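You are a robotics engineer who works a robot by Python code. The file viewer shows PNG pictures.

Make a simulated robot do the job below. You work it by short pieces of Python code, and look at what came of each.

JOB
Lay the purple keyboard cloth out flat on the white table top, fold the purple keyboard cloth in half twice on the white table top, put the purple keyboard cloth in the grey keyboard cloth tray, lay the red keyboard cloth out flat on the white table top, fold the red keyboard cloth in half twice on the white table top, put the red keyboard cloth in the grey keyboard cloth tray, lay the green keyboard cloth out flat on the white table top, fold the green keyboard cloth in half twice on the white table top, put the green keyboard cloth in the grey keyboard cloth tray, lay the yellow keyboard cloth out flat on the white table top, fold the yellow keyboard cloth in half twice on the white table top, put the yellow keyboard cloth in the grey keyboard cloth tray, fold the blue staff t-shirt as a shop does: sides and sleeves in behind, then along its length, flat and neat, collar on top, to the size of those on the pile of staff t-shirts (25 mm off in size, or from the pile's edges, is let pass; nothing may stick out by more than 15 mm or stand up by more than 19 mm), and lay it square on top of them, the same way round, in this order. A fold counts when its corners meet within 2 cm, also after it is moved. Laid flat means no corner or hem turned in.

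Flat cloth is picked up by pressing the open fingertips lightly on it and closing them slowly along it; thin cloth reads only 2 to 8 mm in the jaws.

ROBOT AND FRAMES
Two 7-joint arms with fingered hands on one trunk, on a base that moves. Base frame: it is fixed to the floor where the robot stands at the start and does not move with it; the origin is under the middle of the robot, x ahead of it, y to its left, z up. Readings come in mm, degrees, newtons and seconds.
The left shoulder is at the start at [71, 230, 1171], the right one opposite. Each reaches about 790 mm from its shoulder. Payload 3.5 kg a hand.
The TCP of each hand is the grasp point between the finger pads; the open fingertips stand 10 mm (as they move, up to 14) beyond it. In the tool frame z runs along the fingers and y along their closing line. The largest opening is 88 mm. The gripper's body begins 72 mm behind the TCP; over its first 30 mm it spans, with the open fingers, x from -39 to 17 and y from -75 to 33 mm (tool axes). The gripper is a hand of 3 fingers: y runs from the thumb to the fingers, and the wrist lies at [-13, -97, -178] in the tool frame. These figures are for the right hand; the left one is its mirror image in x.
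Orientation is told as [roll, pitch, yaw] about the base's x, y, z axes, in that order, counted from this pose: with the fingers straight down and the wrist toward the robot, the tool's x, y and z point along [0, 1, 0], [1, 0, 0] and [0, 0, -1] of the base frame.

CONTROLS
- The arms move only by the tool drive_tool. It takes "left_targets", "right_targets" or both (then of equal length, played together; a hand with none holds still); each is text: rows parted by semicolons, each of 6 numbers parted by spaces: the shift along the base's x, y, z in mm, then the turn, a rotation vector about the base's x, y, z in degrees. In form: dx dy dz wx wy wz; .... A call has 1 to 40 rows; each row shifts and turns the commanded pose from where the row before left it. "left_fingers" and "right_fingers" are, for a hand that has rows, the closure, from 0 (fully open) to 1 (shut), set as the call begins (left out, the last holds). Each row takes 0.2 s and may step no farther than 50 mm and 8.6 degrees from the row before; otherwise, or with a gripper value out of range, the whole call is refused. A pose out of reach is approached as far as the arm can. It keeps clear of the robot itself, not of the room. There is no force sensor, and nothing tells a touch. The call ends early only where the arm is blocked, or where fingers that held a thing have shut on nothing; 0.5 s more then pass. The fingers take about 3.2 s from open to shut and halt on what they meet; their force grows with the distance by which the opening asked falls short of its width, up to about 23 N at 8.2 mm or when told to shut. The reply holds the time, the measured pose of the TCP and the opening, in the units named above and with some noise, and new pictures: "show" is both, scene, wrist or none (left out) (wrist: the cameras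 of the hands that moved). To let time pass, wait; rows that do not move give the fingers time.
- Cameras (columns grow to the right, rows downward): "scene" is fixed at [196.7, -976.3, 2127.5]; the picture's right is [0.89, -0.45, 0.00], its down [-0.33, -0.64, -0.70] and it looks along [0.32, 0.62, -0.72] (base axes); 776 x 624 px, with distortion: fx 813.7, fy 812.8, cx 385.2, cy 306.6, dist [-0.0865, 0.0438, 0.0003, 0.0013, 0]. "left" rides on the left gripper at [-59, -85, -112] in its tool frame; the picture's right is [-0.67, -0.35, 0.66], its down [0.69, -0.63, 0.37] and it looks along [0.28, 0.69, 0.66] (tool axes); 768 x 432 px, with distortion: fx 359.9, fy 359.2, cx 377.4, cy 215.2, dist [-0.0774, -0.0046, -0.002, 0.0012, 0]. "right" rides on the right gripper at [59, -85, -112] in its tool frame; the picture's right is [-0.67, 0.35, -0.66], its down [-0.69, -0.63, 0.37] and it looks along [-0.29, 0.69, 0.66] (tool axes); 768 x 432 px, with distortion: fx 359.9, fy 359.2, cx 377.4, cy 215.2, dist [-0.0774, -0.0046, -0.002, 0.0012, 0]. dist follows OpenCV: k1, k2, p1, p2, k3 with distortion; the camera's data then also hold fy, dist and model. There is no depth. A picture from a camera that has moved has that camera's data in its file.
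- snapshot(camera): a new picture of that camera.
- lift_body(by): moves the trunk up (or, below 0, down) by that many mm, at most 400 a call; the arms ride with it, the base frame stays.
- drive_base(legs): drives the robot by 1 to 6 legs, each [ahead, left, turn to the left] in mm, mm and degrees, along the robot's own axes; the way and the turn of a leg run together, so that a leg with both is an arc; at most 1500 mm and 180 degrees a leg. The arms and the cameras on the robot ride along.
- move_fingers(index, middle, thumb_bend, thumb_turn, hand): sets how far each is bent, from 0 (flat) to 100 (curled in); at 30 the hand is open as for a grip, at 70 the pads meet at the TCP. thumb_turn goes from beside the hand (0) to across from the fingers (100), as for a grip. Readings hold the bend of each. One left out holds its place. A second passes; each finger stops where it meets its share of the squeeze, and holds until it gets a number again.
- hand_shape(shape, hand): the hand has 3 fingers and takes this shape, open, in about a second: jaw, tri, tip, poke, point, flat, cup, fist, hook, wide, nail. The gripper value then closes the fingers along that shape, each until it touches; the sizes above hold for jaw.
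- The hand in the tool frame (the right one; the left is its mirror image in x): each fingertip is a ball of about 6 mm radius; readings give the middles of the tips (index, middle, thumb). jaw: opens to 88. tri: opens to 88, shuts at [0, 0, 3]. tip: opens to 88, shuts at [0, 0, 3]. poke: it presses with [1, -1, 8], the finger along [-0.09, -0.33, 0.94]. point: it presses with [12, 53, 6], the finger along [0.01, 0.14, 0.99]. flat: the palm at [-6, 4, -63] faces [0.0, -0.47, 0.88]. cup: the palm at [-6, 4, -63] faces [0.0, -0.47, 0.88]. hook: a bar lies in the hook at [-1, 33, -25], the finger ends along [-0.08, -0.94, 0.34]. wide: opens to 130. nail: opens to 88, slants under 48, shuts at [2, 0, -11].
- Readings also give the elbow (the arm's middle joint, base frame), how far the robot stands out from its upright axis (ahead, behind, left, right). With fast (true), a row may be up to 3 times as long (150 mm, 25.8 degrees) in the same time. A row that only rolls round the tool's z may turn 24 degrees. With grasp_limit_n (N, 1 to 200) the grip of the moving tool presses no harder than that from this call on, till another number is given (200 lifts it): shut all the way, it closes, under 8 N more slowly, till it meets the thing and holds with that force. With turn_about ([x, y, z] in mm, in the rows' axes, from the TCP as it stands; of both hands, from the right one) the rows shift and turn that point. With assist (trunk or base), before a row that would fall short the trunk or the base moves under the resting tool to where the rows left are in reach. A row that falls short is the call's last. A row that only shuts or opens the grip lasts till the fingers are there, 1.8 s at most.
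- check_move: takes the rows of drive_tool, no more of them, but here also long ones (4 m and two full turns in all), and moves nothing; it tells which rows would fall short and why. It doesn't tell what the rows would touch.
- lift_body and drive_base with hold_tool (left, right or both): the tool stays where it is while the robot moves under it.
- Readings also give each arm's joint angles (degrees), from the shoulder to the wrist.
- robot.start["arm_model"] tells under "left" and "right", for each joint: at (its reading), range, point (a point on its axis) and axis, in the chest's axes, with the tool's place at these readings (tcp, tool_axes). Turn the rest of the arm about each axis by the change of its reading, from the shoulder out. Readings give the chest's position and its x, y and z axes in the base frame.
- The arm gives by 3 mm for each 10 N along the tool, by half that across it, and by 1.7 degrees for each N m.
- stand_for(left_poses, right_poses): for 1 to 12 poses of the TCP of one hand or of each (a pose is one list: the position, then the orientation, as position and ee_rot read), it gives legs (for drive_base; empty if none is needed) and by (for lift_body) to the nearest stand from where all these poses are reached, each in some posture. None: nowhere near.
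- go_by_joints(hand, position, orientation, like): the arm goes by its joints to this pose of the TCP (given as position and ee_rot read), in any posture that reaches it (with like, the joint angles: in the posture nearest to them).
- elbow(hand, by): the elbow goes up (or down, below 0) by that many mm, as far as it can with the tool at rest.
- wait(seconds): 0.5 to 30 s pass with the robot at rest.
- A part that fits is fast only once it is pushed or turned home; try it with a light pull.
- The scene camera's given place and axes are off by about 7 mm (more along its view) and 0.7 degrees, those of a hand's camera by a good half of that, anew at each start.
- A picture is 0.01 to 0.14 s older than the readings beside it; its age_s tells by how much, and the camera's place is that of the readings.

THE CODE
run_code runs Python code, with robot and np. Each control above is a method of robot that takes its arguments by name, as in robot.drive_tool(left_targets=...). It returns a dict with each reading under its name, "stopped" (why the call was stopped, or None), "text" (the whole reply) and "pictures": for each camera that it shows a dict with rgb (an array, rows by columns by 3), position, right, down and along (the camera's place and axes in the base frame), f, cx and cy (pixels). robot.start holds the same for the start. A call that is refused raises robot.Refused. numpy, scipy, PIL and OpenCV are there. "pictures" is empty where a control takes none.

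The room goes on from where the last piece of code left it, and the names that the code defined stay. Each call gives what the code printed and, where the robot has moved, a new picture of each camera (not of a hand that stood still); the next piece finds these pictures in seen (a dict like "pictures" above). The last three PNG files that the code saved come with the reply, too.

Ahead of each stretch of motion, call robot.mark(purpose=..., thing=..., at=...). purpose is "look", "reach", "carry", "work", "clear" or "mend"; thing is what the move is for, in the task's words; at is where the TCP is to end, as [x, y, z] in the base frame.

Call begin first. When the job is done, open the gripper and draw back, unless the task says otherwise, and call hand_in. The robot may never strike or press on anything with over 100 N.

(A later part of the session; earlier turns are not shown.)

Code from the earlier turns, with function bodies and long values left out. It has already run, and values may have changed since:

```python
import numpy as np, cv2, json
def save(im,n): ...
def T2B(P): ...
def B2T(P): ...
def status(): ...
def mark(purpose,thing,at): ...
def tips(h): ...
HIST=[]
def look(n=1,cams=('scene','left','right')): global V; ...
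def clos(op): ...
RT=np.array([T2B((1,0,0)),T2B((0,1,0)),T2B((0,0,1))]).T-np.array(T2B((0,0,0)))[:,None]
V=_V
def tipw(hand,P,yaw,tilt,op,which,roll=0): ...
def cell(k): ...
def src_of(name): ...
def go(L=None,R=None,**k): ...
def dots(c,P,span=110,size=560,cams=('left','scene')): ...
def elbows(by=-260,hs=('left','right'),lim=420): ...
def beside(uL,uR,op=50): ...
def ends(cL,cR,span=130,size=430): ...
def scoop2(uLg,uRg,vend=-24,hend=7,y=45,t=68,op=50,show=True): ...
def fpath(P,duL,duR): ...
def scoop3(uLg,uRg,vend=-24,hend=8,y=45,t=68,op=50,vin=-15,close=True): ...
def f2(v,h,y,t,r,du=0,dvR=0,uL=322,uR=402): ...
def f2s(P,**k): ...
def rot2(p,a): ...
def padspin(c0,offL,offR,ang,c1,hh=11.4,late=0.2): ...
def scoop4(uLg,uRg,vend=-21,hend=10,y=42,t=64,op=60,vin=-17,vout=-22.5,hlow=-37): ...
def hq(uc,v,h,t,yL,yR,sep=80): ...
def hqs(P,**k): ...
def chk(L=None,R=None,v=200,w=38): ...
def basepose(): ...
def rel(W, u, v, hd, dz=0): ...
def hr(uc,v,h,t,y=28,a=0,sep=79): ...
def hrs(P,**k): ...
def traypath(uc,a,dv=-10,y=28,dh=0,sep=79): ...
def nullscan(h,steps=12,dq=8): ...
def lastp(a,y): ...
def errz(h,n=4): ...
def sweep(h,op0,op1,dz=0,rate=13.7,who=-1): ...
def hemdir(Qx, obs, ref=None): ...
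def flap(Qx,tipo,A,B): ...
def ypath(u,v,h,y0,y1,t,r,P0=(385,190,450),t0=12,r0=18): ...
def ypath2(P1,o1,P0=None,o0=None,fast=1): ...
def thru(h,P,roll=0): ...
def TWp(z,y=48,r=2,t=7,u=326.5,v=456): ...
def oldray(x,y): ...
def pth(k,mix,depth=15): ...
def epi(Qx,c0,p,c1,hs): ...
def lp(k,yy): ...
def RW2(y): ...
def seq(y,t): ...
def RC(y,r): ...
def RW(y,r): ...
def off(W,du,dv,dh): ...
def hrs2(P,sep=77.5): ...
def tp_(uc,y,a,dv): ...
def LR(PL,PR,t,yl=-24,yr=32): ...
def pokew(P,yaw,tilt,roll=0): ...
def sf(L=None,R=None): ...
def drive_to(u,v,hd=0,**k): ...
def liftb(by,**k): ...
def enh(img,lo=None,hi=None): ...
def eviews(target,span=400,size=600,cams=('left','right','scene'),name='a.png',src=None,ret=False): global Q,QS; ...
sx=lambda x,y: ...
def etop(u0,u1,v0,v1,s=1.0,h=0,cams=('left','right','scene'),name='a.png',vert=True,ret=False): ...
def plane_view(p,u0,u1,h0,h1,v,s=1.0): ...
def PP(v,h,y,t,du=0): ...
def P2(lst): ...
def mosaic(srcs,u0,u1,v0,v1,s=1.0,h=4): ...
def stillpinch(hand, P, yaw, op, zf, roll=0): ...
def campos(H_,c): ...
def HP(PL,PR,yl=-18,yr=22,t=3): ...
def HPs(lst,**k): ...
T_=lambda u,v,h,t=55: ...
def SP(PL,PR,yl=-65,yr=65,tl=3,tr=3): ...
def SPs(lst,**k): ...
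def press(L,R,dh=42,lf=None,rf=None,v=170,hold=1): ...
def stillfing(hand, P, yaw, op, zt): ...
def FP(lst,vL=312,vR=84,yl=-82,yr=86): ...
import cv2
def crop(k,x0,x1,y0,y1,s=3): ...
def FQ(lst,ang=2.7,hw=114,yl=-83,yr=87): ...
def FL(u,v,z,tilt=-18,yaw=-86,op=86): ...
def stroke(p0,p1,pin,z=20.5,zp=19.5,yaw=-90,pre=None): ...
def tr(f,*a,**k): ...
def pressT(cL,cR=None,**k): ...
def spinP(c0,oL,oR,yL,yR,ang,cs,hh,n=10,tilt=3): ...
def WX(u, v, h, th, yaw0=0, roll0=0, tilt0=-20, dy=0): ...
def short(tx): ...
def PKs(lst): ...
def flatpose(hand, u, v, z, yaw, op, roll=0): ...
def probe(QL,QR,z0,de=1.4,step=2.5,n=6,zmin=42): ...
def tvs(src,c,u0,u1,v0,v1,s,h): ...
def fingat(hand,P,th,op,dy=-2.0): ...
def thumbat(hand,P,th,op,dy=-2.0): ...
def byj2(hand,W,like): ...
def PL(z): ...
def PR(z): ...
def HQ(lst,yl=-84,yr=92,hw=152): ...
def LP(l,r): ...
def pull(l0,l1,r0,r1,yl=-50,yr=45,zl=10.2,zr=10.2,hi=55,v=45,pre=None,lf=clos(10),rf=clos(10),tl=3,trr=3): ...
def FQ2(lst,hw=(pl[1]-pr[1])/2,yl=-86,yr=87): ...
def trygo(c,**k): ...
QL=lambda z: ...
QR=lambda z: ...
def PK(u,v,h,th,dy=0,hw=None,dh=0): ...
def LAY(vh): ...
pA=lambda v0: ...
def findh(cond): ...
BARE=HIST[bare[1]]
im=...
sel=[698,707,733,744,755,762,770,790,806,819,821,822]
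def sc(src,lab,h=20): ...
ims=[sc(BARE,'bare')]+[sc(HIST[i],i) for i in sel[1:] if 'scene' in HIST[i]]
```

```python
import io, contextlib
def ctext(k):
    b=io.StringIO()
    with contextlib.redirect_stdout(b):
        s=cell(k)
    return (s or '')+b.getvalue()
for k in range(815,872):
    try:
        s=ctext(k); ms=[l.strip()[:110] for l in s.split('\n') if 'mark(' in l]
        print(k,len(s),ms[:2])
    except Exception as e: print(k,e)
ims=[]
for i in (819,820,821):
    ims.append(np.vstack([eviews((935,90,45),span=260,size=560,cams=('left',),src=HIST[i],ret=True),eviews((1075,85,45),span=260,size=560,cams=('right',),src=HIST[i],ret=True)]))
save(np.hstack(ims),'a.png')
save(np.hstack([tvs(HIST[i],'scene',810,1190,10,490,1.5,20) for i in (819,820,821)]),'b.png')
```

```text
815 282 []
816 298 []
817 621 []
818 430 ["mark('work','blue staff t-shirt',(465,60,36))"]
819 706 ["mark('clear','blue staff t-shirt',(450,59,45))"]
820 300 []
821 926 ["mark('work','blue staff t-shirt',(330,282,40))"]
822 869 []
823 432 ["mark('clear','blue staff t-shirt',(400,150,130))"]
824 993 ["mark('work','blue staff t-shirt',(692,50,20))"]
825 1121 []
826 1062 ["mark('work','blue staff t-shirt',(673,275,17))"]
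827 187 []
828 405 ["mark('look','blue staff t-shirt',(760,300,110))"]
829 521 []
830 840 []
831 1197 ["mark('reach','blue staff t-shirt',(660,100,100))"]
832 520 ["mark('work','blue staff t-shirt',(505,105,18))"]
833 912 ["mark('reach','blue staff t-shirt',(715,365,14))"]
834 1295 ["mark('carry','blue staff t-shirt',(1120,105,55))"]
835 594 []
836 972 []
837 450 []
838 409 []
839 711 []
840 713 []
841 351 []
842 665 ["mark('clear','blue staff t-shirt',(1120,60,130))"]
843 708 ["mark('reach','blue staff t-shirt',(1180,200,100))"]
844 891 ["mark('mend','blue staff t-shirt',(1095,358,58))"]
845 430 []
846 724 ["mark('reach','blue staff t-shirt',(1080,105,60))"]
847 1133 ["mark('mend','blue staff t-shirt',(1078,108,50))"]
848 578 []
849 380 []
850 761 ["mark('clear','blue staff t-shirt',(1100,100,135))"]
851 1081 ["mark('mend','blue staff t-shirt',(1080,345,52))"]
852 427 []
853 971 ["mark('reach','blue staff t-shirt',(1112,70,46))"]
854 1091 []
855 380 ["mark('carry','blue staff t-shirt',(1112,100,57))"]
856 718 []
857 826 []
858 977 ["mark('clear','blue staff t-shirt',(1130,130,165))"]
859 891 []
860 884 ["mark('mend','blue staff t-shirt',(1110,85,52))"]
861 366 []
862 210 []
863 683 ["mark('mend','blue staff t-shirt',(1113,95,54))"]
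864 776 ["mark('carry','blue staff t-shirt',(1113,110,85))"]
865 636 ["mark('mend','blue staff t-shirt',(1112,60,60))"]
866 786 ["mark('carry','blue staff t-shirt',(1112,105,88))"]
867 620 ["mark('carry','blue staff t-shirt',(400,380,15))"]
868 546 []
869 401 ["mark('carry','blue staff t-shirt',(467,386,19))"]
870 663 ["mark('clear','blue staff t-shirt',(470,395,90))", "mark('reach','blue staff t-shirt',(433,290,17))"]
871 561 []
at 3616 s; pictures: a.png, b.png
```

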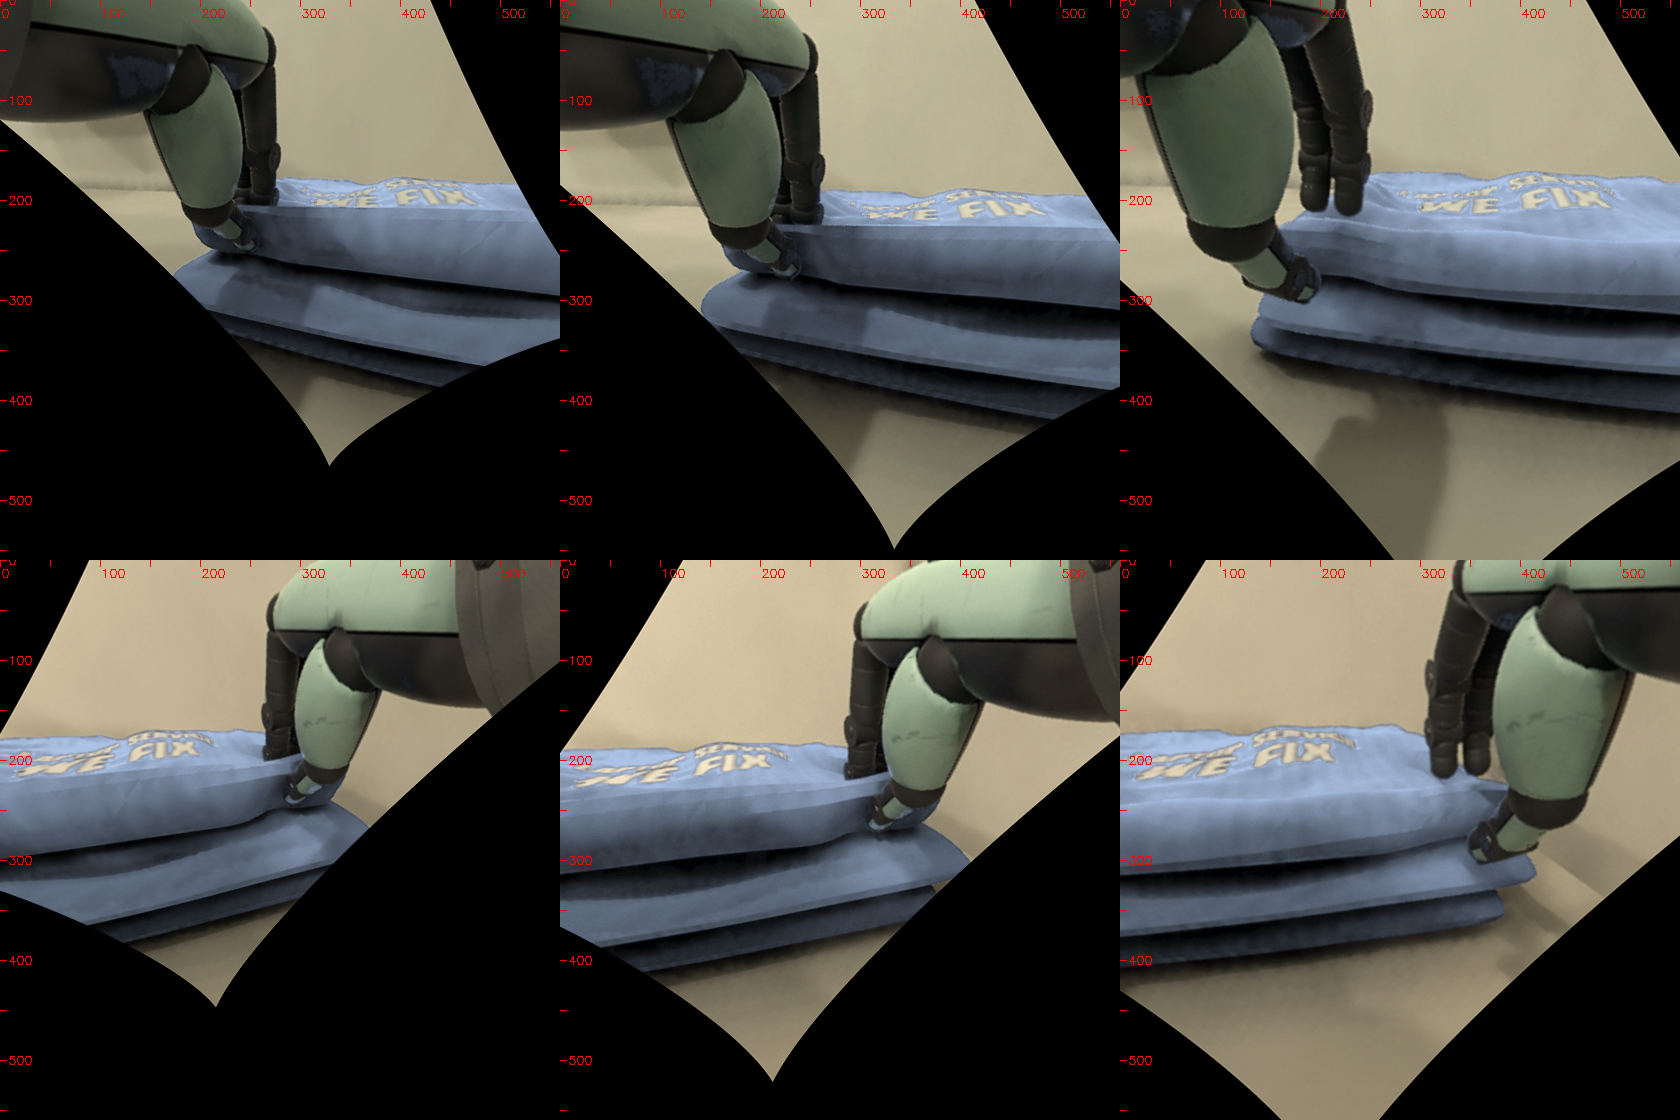

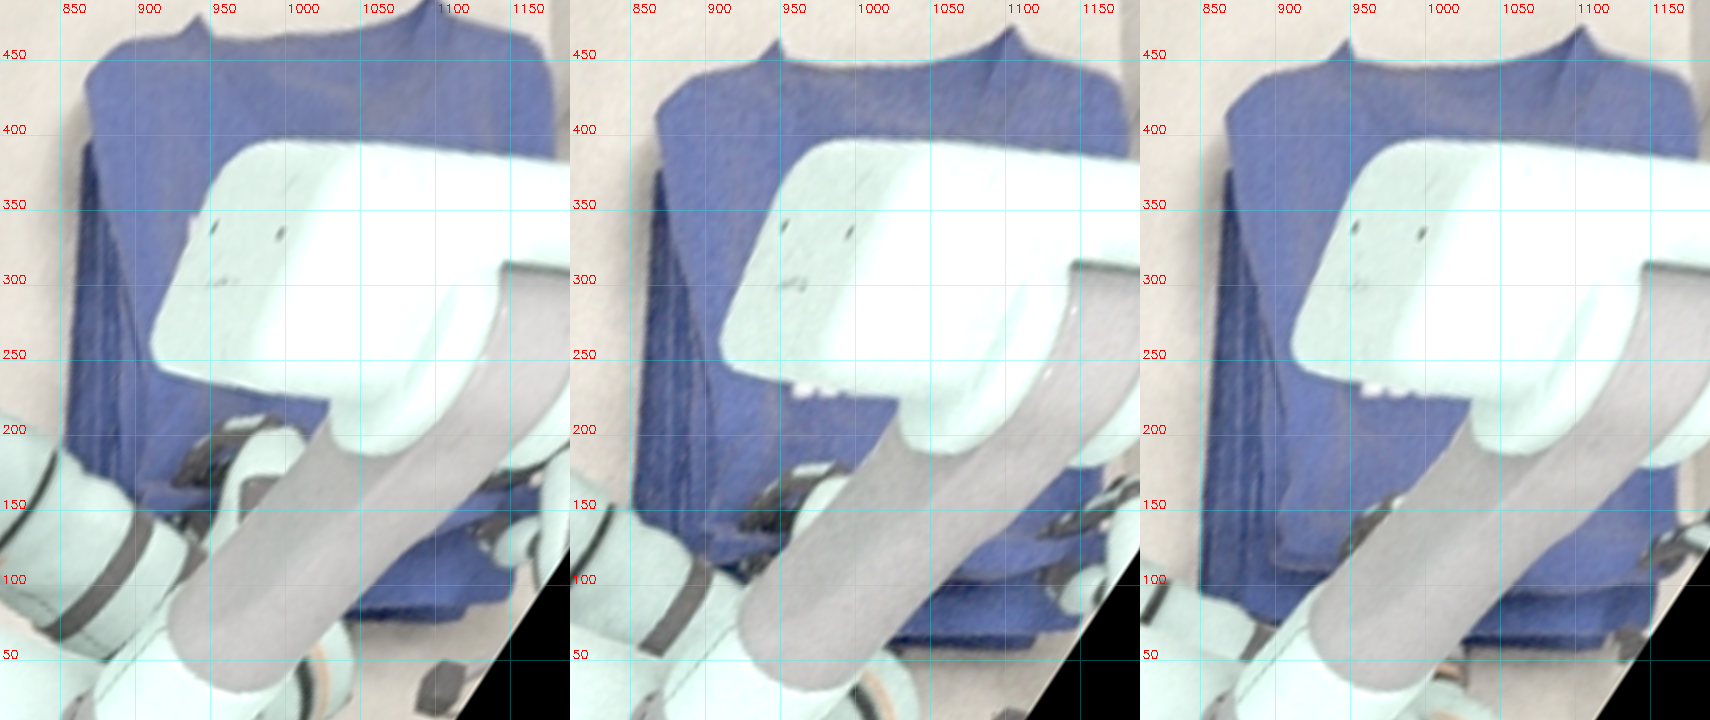

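```python
for k in range(844,853):
    print('####',k); print(ctext(k))
for n_ in ('stillpinch','tipw','wp','probe','go','trygo','chk','WX','errz','tips'):
    try: print(src_of(n_))
    except Exception as e: print(n_,e)
```

```text
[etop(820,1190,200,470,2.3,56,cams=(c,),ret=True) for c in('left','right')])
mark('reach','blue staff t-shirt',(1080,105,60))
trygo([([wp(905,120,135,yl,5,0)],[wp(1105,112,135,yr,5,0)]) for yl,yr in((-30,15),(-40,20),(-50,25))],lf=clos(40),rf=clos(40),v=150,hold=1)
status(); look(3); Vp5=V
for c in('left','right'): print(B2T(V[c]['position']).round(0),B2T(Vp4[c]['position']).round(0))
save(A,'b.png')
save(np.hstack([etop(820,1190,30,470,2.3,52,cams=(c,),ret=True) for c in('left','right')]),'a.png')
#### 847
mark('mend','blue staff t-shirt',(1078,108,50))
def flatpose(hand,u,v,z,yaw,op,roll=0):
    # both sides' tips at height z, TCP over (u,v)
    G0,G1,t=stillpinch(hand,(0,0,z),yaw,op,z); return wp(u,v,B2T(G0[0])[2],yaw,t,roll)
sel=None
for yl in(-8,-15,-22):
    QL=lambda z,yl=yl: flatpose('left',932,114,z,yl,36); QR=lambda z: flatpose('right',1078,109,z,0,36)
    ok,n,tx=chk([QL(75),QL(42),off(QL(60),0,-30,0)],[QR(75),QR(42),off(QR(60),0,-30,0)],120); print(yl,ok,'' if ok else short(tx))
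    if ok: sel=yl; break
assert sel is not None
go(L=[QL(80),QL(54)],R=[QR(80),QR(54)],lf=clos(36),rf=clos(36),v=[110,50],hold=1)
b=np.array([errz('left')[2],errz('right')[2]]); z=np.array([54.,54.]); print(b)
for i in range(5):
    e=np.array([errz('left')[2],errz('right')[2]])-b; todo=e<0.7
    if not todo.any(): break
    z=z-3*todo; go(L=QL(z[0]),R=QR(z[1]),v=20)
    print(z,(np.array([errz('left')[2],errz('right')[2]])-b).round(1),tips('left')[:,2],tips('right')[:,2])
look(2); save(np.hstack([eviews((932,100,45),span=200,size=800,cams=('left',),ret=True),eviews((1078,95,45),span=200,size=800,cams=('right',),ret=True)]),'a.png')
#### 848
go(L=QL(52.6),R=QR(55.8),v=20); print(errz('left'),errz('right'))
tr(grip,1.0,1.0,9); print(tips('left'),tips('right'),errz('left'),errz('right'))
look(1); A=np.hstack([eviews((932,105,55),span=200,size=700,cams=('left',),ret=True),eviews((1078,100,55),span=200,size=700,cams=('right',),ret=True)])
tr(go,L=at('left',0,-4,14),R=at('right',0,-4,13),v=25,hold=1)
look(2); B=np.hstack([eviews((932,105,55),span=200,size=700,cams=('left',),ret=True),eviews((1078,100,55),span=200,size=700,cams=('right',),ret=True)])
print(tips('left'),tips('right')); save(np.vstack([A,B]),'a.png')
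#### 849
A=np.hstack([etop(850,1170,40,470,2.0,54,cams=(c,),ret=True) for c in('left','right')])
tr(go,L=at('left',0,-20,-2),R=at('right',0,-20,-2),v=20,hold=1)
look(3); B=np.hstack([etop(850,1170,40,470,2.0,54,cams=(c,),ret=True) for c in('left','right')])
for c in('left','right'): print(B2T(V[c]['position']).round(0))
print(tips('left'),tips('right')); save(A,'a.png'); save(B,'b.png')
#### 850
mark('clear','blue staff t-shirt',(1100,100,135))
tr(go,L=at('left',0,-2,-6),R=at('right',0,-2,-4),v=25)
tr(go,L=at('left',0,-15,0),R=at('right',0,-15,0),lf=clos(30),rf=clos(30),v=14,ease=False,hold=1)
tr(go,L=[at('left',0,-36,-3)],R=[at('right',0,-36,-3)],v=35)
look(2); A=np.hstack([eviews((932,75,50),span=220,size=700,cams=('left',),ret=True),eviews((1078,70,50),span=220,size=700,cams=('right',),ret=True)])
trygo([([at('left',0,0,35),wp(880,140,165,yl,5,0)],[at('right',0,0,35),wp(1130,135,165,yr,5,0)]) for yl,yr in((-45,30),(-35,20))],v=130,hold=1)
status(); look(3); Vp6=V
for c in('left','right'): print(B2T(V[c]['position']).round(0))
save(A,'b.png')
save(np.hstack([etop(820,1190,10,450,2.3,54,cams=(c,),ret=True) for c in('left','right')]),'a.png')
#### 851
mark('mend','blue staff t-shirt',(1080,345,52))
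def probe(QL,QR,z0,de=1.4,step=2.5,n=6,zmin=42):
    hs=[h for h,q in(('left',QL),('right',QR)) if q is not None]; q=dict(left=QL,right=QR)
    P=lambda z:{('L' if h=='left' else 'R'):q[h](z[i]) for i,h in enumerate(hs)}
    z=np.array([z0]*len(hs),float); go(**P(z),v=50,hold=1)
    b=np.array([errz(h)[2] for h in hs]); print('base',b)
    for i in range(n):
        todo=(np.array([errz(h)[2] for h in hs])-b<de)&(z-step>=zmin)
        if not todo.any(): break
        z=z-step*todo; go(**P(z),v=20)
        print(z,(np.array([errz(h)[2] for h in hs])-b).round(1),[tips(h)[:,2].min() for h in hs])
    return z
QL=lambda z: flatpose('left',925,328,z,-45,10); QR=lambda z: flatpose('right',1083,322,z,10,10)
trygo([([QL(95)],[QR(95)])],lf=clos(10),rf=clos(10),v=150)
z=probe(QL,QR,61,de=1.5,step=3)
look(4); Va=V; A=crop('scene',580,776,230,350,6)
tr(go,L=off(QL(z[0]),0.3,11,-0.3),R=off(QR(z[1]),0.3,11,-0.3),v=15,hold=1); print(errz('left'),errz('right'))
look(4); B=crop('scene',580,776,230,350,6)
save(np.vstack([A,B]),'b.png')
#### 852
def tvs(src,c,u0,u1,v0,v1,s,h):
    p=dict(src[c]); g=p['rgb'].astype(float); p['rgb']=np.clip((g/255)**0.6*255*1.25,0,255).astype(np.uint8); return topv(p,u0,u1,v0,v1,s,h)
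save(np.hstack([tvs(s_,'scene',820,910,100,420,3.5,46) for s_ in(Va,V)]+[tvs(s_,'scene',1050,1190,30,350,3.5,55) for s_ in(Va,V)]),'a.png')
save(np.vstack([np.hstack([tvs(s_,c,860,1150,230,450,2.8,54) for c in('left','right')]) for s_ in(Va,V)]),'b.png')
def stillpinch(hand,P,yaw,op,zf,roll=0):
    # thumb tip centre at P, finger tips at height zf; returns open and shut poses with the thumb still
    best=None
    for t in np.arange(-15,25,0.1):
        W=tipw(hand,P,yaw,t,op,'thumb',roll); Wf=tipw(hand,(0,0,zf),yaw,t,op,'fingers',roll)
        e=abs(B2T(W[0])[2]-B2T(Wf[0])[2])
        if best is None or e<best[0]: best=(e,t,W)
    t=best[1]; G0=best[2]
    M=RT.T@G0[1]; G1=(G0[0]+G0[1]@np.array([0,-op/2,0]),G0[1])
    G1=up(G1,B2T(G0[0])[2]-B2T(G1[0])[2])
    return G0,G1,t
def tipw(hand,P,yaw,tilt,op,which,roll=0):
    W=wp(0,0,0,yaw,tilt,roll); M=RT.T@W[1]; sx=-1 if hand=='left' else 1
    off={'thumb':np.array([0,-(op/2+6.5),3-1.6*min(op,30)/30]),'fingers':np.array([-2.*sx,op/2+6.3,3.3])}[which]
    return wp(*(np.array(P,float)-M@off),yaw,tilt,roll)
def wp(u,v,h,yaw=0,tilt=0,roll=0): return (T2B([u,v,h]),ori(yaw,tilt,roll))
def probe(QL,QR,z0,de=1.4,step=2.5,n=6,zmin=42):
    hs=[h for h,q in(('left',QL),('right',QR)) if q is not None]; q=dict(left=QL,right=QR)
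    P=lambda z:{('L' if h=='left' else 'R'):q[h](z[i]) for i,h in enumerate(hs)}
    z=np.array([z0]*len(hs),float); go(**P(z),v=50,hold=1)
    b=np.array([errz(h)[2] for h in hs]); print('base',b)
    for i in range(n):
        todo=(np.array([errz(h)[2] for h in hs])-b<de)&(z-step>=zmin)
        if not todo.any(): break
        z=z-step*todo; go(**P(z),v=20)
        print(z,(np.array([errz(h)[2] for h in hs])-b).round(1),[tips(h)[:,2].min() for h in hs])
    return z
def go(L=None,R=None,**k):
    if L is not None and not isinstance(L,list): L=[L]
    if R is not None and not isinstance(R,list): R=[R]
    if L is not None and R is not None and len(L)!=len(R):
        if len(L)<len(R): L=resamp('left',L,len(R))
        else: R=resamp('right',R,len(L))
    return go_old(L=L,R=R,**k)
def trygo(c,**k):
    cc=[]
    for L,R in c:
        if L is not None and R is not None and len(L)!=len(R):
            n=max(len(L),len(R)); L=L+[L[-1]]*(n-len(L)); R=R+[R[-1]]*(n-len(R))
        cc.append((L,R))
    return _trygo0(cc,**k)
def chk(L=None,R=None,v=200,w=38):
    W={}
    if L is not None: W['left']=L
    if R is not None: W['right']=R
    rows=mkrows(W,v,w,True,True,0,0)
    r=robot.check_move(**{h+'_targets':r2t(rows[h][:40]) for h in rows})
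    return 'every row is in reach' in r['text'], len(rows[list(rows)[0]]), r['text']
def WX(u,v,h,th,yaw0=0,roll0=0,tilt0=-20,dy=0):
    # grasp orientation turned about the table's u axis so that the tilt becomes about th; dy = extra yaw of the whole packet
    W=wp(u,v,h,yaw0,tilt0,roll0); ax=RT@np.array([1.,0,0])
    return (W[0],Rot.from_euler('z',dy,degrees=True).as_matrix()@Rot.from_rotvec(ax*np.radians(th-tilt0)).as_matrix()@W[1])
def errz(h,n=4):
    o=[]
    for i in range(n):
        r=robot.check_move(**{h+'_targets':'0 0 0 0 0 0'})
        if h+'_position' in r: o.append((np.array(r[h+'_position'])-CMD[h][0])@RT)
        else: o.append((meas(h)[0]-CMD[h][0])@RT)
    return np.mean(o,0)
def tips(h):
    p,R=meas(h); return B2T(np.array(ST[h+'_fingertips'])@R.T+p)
at 3616 s; pictures: none, as the robot has not moved
```

```python
ims=[]
for i in (748,749,750,752,754):
    ims.append(np.vstack([eviews((945,95,50),span=240,size=380,cams=('left',),src=HIST[i],ret=True),eviews((1065,90,50),span=240,size=380,cams=('right',),src=HIST[i],ret=True)]))
save(np.hstack(ims),'a.png')
save(np.vstack([np.hstack([tvs(HIST[i],c,820,1190,20,470,1.3,54) for c in('left','right','scene')]) for i in (744,755)]),'b.png')
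# stereo height map from 822 (left/right)
def hmap(src,u0,u1,v0,v1,hs,s=1.0,win=21):
    sc=[]
    for h in hs:
        g=[]
        for c in('left','right'):
            im=topv_raw(src[c],u0,u1,v0,v1,s,h).astype(np.float32).mean(2)
            im=cv2.GaussianBlur(im,(0,0),0.8)-cv2.GaussianBlur(im,(0,0),4); g.append(im)
        f=lambda x: cv2.GaussianBlur(x,(0,0),win/3)
        sc.append(f(g[0]*g[1])/np.sqrt(f(g[0]**2)*f(g[1]**2)+1e-6))
    sc=np.array(sc); return np.array(hs)[sc.argmax(0)],sc.max(0)
def topv_raw(p,u0,u1,v0,v1,s,h):
    U,Vv=np.meshgrid(np.arange(u0,u1,1/s),np.arange(v1,v0,-1/s))
    P=np.stack([U.ravel(),Vv.ravel(),np.full(U.size,h)],1)
    PB=np.array(T2B([0,0,0]))+P@RT.T
    d=PB-np.array(p['position']); z=d@np.array(p['along']); x=d@np.array(p['right'])/z; y=d@np.array(p['down'])/z
    k=p['dist']; r2=x*x+y*y; fr=1+k[0]*r2+k[1]*r2**2+k[4]*r2**3
    xd=x*fr+2*k[2]*x*y+k[3]*(r2+2*x*x); yd=y*fr+k[2]*(r2+2*y*y)+2*k[3]*x*y
    X=(p['cx']+p['f']*xd).astype(np.float32).reshape(U.shape); Y=(p['cy']+p['fy']*yd).astype(np.float32).reshape(U.shape)
    return cv2.remap(np.ascontiguousarray(p['rgb']),X,Y,cv2.INTER_CUBIC)
Hm,Cm=hmap(HIST[822],870,1140,60,400,np.arange(44,80,1.0),1.0,24)
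np.set_printoptions(linewidth=200)
print('u',np.arange(880,1140,20))
for v in range(380,60,-20): print(v,' '.join(('%3d'%Hm[400-v,u-870] if Cm[400-v,u-870]>0.55 else '  .') for u in range(880,1140,20)))
```

```text
u [ 880  900  920  940  960  980 1000 1020 1040 1060 1080 1100 1120]
380  62   .   .   .   .   .   .   .   .   .   .   .   .
360  66   .   .   .   .   .   .   .   .   .   .   .   .
340  69   .   .   .   .   .   .   .   .   .   .   .   .
320   .   .   .   .   .   .   .  64   .   .   .   .  56
300   .   .   .   .  49   .  68  73  76  72   .   .  58
280   .  57  55   .  57   .  68  73  79  71   .   .   .
260   .  58  56  56  57  59  64  61  72  71  63  62   .
240   .  59  55  55  57  59  63  68  69  67   .   .   .
220   .   .  56  56  58  58  61  66  67  65  65   .   .
200   .   .  56  57  57  58  60  63  65  64  63   .   .
180   .   .  56  56  57  57  60  62  64  63   .   .   .
160   .   .   .   .  57  56  54  54   .  60  59   .   .
140   .   .   .  58  57   .   .  53   .  61   .   .   .
120   .   .   .   .   .   .   .   .   .  72  63   .   .
100  60   .   .   .   .   .   .   .   .   .   .   .   .
80   .   .   .   .   .   .   .   .   .   .   .   .   .
at 3616 s; pictures: a.png, b.png
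```

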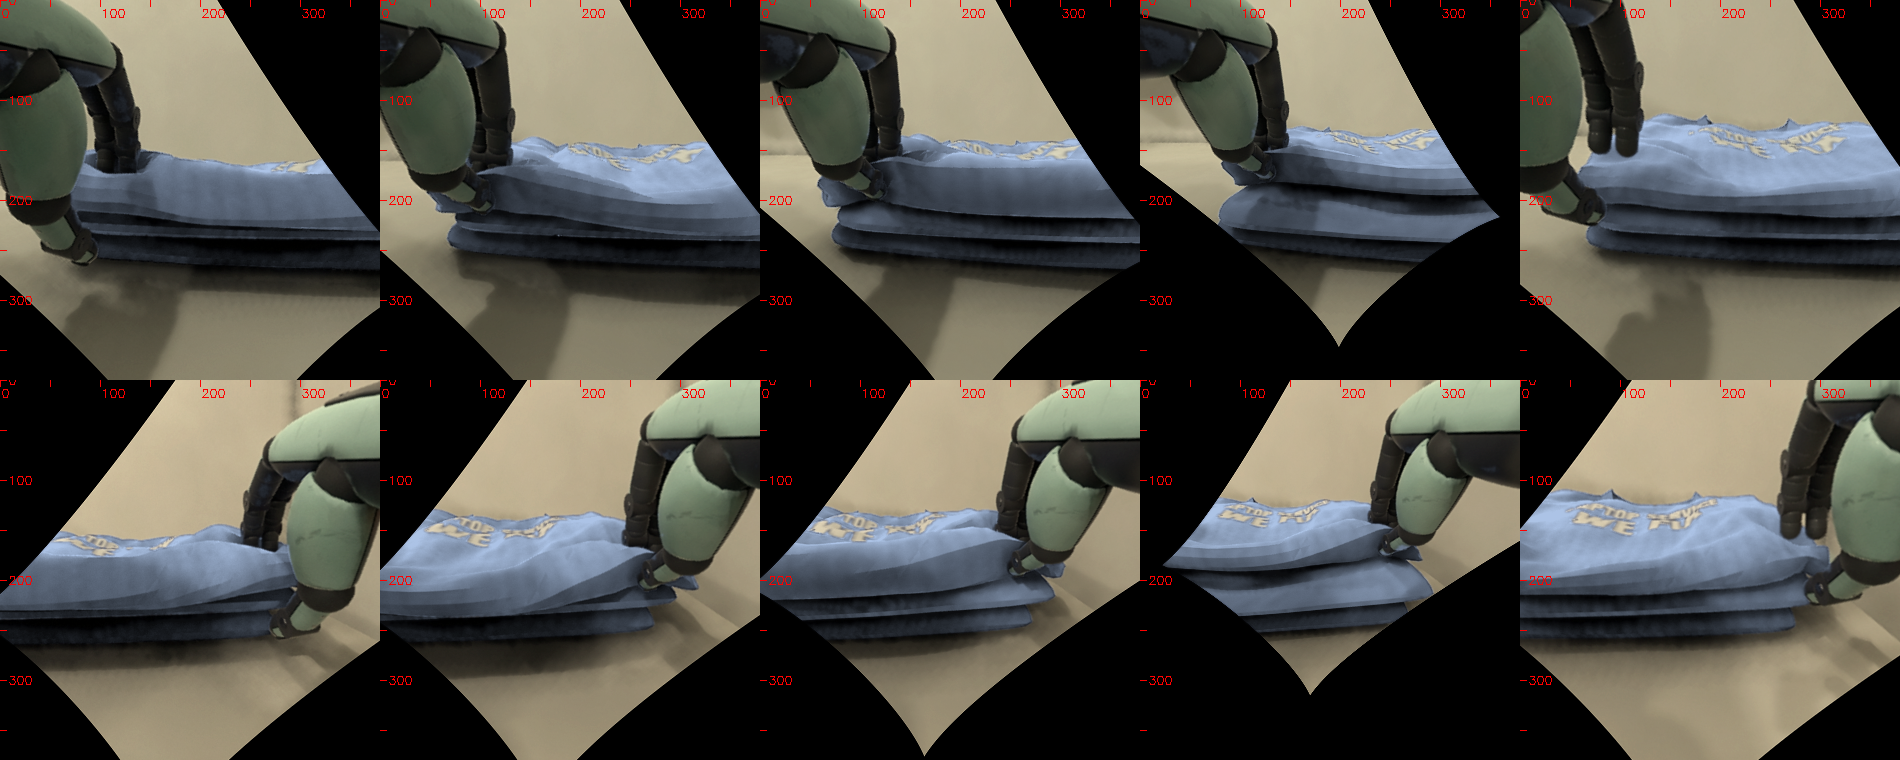

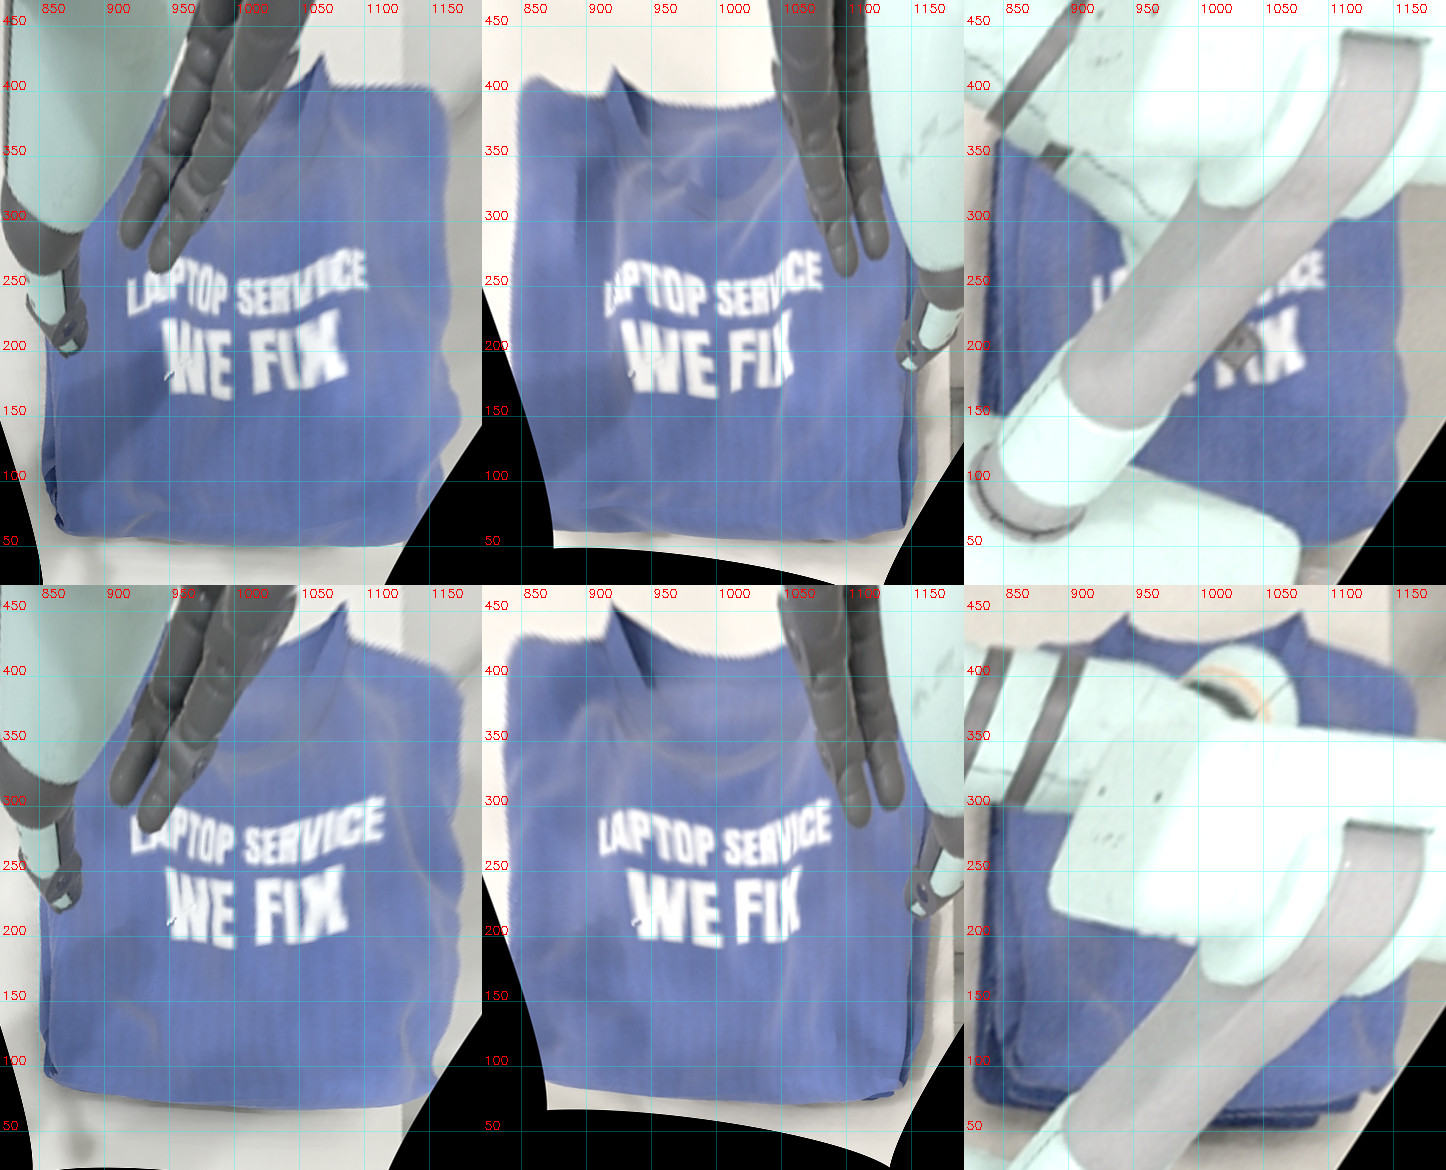

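```python
def hmap2(pa,pb,u0,u1,v0,v1,hs,s=1.5,win=9):
    sc=[]
    for h in hs:
        g=[]
        for p in(pa,pb):
            im=topv_raw(p,u0,u1,v0,v1,s,h).astype(np.float32)[...,0]
            im=cv2.GaussianBlur(im,(0,0),1.0*s)-cv2.GaussianBlur(im,(0,0),9*s); g.append(im)
        f=lambda x: cv2.GaussianBlur(x,(0,0),win*s)
        sc.append(f(g[0]*g[1])/np.sqrt(f(g[0]**2)*f(g[1]**2)+1e-6))
    sc=np.array(sc); return np.array(hs)[sc.argmax(0)],sc.max(0)
for nm,pa,pb in(('822L/822R',HIST[822]['left'],HIST[822]['right']),('822L/824R',HIST[822]['left'],HIST[824]['right']),('824L/822R',HIST[824]['left'],HIST[822]['right'])):
    Hm,Cm=hmap2(pa,pb,880,1120,170,330,np.arange(48,80,0.5))
    print(nm,list(range(910,1100,15)))
    for v in range(295,190,-15): print(v,' '.join(('%4.0f'%Hm[int((330-v)*1.5),int((u-880)*1.5)] if Cm[int((330-v)*1.5),int((u-880)*1.5)]>0.8 else '   .') for u in range(910,1100,15)))
rows=[]
for h in(58,64,70):
    a=topv_raw(HIST[822]['left'],890,1120,180,320,3,h)[...,0]; b=topv_raw(HIST[822]['right'],890,1120,180,320,3,h)[...,0]; c=topv_raw(HIST[824]['right'],890,1120,180,320,3,h)[...,0]
    n=lambda x:np.clip((x.astype(float)-30)*2,0,255).astype(np.uint8)
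    rows.append(np.hstack([np.dstack([n(a),n(b),n(b)]),np.dstack([n(a),n(c),n(c)])]))
save(np.vstack(rows),'a.png')
save(np.vstack([eviews((1000,200,55),span=330,size=(900),cams=(c,),src=HIST[821],ret=True)[300:700] for c in('left','right')]),'b.png')
```

```text
822L/822R [910, 925, 940, 955, 970, 985, 1000, 1015, 1030, 1045, 1060, 1075, 1090]
295    .    .    .    .    .    .   68    .   80   80   72    .    .
280    .    .    .    .    .    .    .    .    .   80   71    .    .
265    .   56   56   56    .    .    .    .   72   72    .    .   62
250    .   55   56   56   58   60   63   64   69   70    .    .   62
235   56   55   56    .   58   59   62   64   68   68   67   66    .
220   56   56   56   58   58   58   61    .    .   67   66   66   65
205   56   56   56   58   58   58   60    .    .   66   64   64    .
822L/824R [910, 925, 940, 955, 970, 985, 1000, 1015, 1030, 1045, 1060, 1075, 1090]
295    .    .    .    .   59   64   66   72   72   71   70    .    .
280    .    .    .    .    .    .    .    .   72   70   70    .    .
265    .    .    .    .    .    .    .    .   70   70    .    .   60
250    .    .    .    .    .    .    .   63   67   67   66    .   60
235    .    .    .    .    .    .    .    .    .   66   66   65    .
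220    .    .    .    .    .    .    .    .    .    .   64   64   63
205    .    .    .    .    .    .    .    .    .    .    .    .    .
824L/822R [910, 925, 940, 955, 970, 985, 1000, 1015, 1030, 1045, 1060, 1075, 1090]
295    .    .    .   52    .    .   70    .    .    .    .    .    .
280    .    .    .    .    .    .    .    .    .    .    .    .    .
265    .   58   58   58    .    .    .    .    .    .    .    .    .
250    .   57   57   58    .    .    .    .    .    .    .    .    .
235   57   57   58    .    .    .    .    .    .    .    .    .    .
220    .    .    .    .    .    .    .    .    .    .    .    .    .
205    .    .    .    .    .    .    .    .    .    .    .    .    .
at 3616 s; pictures: a.png, b.png
```

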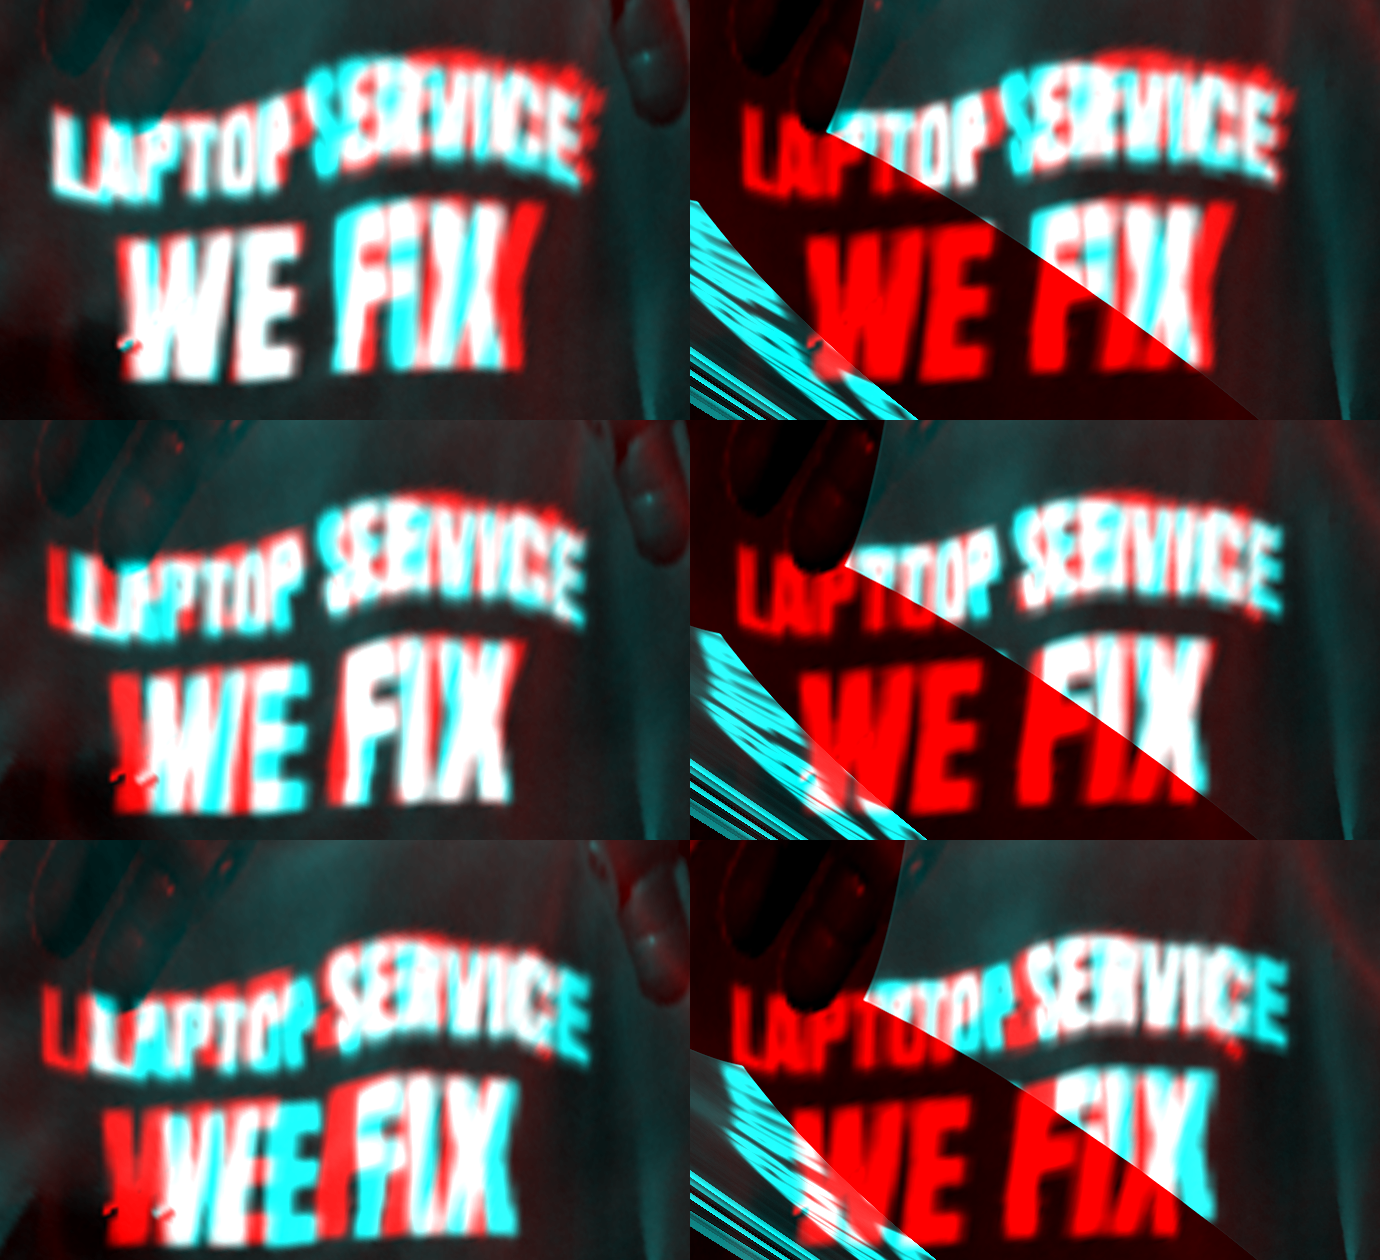

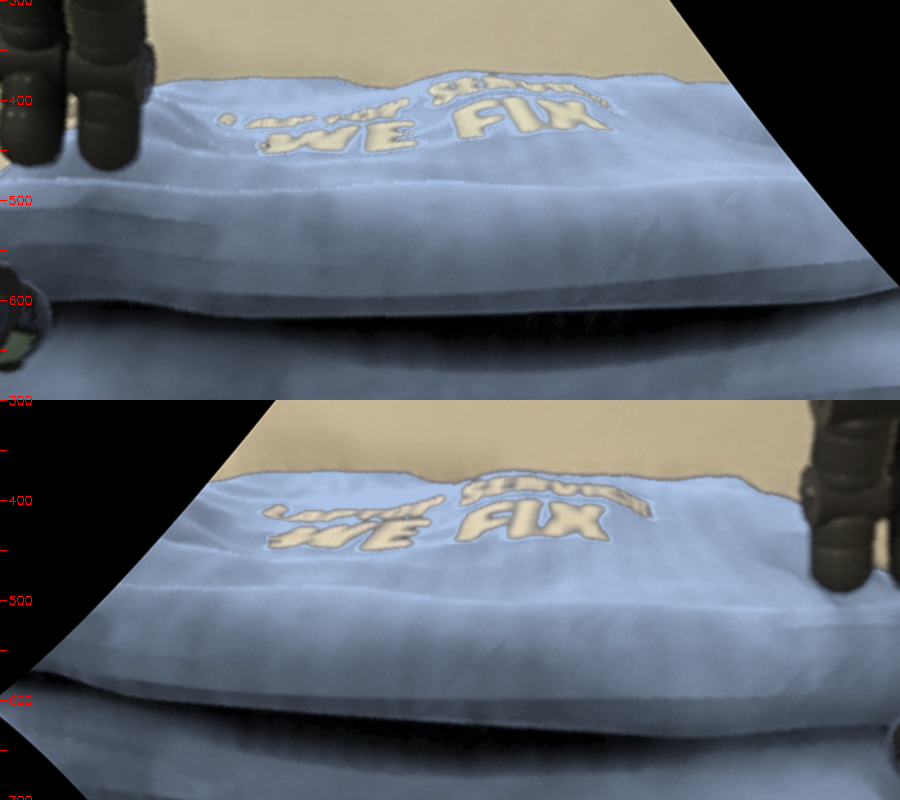

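```python
print(src_of('rel')); print(src_of('drive_to')); print(src_of('flatpose')); print(src_of('short'))
def fp2(hand,u,v,z,yaw,tilt,op=6):
    # lowest tip (fingers or thumb) centre at height z, over (u,v)
    a=tipw(hand,(u,v,z),yaw,tilt,op,'thumb'); b=tipw(hand,(u,v,z),yaw,tilt,op,'fingers')
    return a if B2T(a[0])[2]>B2T(b[0])[2] else b
for st in (None,(610,-265,-20.6),(605,-224,-20.6)):
    for (vv,yl,tl) in((345,-45,0),(345,-45,15),(345,-50,25),(330,-50,25),(330,-45,35)):
        Ls=[fp2('left',920,vv,z,yl,tl) for z in(100,56)]+[fp2('left',934,vv,56,yl,tl)]
        Rs=[fp2('right',1092,vv,z,0,min(tl,15)) for z in(100,56)]+[fp2('right',1106,vv,56,0,min(tl,15))]
        if st: Ls=[rel(w,*st) for w in Ls]; Rs=[rel(w,*st) for w in Rs]
        ok,n,tx=chk(Ls,Rs,200,40); print(st,vv,yl,tl,ok,'' if ok else short(tx)[:160])
```

```text
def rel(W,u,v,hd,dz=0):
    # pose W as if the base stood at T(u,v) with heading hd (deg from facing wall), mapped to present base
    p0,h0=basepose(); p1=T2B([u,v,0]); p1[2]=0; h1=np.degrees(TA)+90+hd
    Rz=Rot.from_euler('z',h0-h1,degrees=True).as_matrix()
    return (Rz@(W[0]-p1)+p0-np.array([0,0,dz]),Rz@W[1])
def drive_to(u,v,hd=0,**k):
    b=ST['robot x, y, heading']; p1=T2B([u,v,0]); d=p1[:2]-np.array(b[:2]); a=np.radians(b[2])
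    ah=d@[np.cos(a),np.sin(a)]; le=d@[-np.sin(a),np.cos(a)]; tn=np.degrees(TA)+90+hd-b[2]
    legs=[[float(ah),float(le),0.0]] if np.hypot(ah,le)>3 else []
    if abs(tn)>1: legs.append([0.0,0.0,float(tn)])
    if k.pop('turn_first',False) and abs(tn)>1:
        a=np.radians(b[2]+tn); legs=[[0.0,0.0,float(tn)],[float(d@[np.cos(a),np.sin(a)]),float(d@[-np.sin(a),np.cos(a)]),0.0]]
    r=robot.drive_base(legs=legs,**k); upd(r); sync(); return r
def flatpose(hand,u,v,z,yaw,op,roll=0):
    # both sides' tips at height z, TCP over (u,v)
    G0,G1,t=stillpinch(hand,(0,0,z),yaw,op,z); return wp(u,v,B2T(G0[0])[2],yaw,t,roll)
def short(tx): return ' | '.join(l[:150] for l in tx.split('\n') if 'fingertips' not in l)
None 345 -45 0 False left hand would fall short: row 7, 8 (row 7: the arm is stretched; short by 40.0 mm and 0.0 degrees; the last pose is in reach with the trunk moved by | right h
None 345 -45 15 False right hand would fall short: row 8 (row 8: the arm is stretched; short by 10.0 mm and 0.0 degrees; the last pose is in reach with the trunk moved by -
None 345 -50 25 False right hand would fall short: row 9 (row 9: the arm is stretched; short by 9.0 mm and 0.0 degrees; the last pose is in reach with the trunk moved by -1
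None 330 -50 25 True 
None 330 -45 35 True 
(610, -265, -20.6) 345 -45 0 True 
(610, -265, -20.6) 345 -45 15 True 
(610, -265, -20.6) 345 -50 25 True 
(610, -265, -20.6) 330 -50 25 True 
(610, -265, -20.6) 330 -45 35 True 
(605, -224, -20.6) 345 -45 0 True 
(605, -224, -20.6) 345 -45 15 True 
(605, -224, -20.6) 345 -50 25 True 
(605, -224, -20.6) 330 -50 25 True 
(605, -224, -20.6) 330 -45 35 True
at 3616 s; pictures: scene
```

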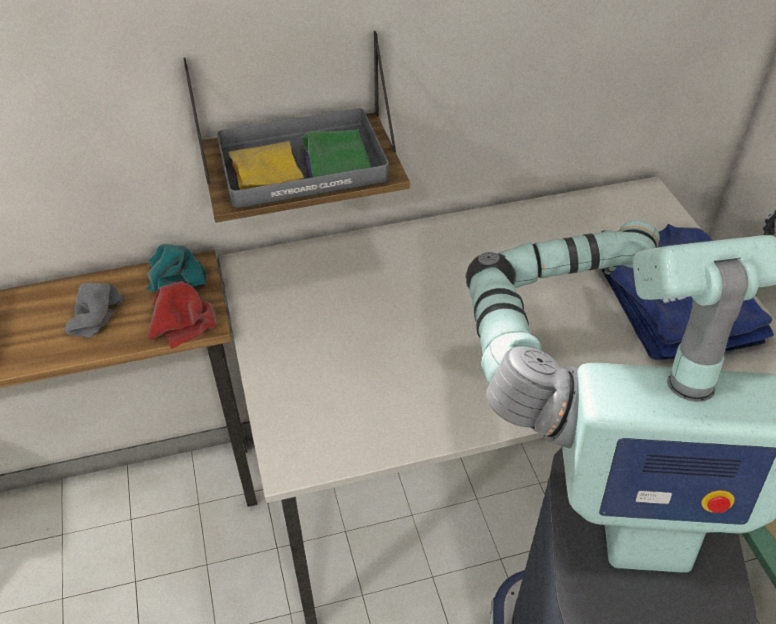

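```python
sel=None
for (vl,tl,vr,trr) in((348,18,344,24),(345,18,340,26),(340,22,335,28),(332,25,330,25)):
    QL=lambda z,vl=vl,tl=tl: fp2('left',916,vl,z,-45,tl); QR=lambda z,vr=vr,trr=trr: fp2('right',1090,vr,z,0,trr)
    ok,n,tx=chk([QL(105),QL(54),off(QL(54),18,0,0)],[QR(105),QR(54),off(QR(54),18,0,0)],200,40); print(vl,vr,ok,'' if ok else short(tx)[:200])
    if ok: sel=1; break
assert sel
mark('mend','blue staff t-shirt',(1099,340,58))
go(L=[QL(112),QL(80)],R=[QR(112),QR(80)],lf=clos(6),rf=clos(6),v=[130,70],w=36)
look(3); Vs0=V
z=probe(QL,QR,67,de=0.9,step=2.5,n=7,zmin=51); print(z)
status(); print(tips('left'),tips('right'))
look(4); Vs1=V
save(np.vstack([np.hstack([enh(s_[c]['rgb']) for c in('left','right')]) for s_ in(Vs0,Vs1)]),'a.png')
save(np.hstack([tvs(Vs1,c,820,1190,30,470,1.6,56) for c in('left','right','scene')]),'b.png')
```

```text
348 344 True 
base [-0.1 -0. ]
[64.5 64.5] [-0.6 -0.1] [np.float64(65.25877353995531), np.float64(64.75438636341869)]
[62. 62.] [ 0.  -0.3] [np.float64(63.35877353995534), np.float64(62.054386363418644)]
[59.5 59.5] [-0.8 -0.1] [np.float64(60.05877353995538), np.float64(59.75438636341869)]
[57. 57.] [0.  0.1] [np.float64(58.35877353995534), np.float64(58.10547630214569)]
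[54.5 54.5] [0.2 0.9] [np.float64(54.21126224628904), np.float64(55.15686230835786)]
[52.  54.5] [1. 1.] [np.float64(53.909345874611176), np.float64(56.48499174611197)]
[52.  54.5]
left T [921.7 354.2  58.4] ytr [-45.3  18.    0. ] open 8.2 err [-0.2  0.4  0.9] elbow [566.6 109.2 259. ] q [ 84.  12. -70.  40.  52. -35.  49.]
right T [1088.7  351.8   61.8] ytr [ 0.2 24.  -0.2] open 7.2 err [-1.3  0.2  1. ] elbow [1039.4  -90.3  230. ] q [ 69.  33. -42.  40.  82. -28. -11.]
t 3624.7 base [ 610.  -303.4] -20.6 chest [ 622.6 -278.9  337.6] bow 10.3 [-196.0, 259.0] stopped None
[[932.1 357.9  58.3]
 [922.2 368.3  58.2]
 [915.8 348.2  53.9]] [[1084.1  361.9   62.7]
 [1097.2  361.2   62.6]
 [1088.7  344.5   56.5]]
at 3625 s; pictures: scene, right, left, a.png, b.png
```

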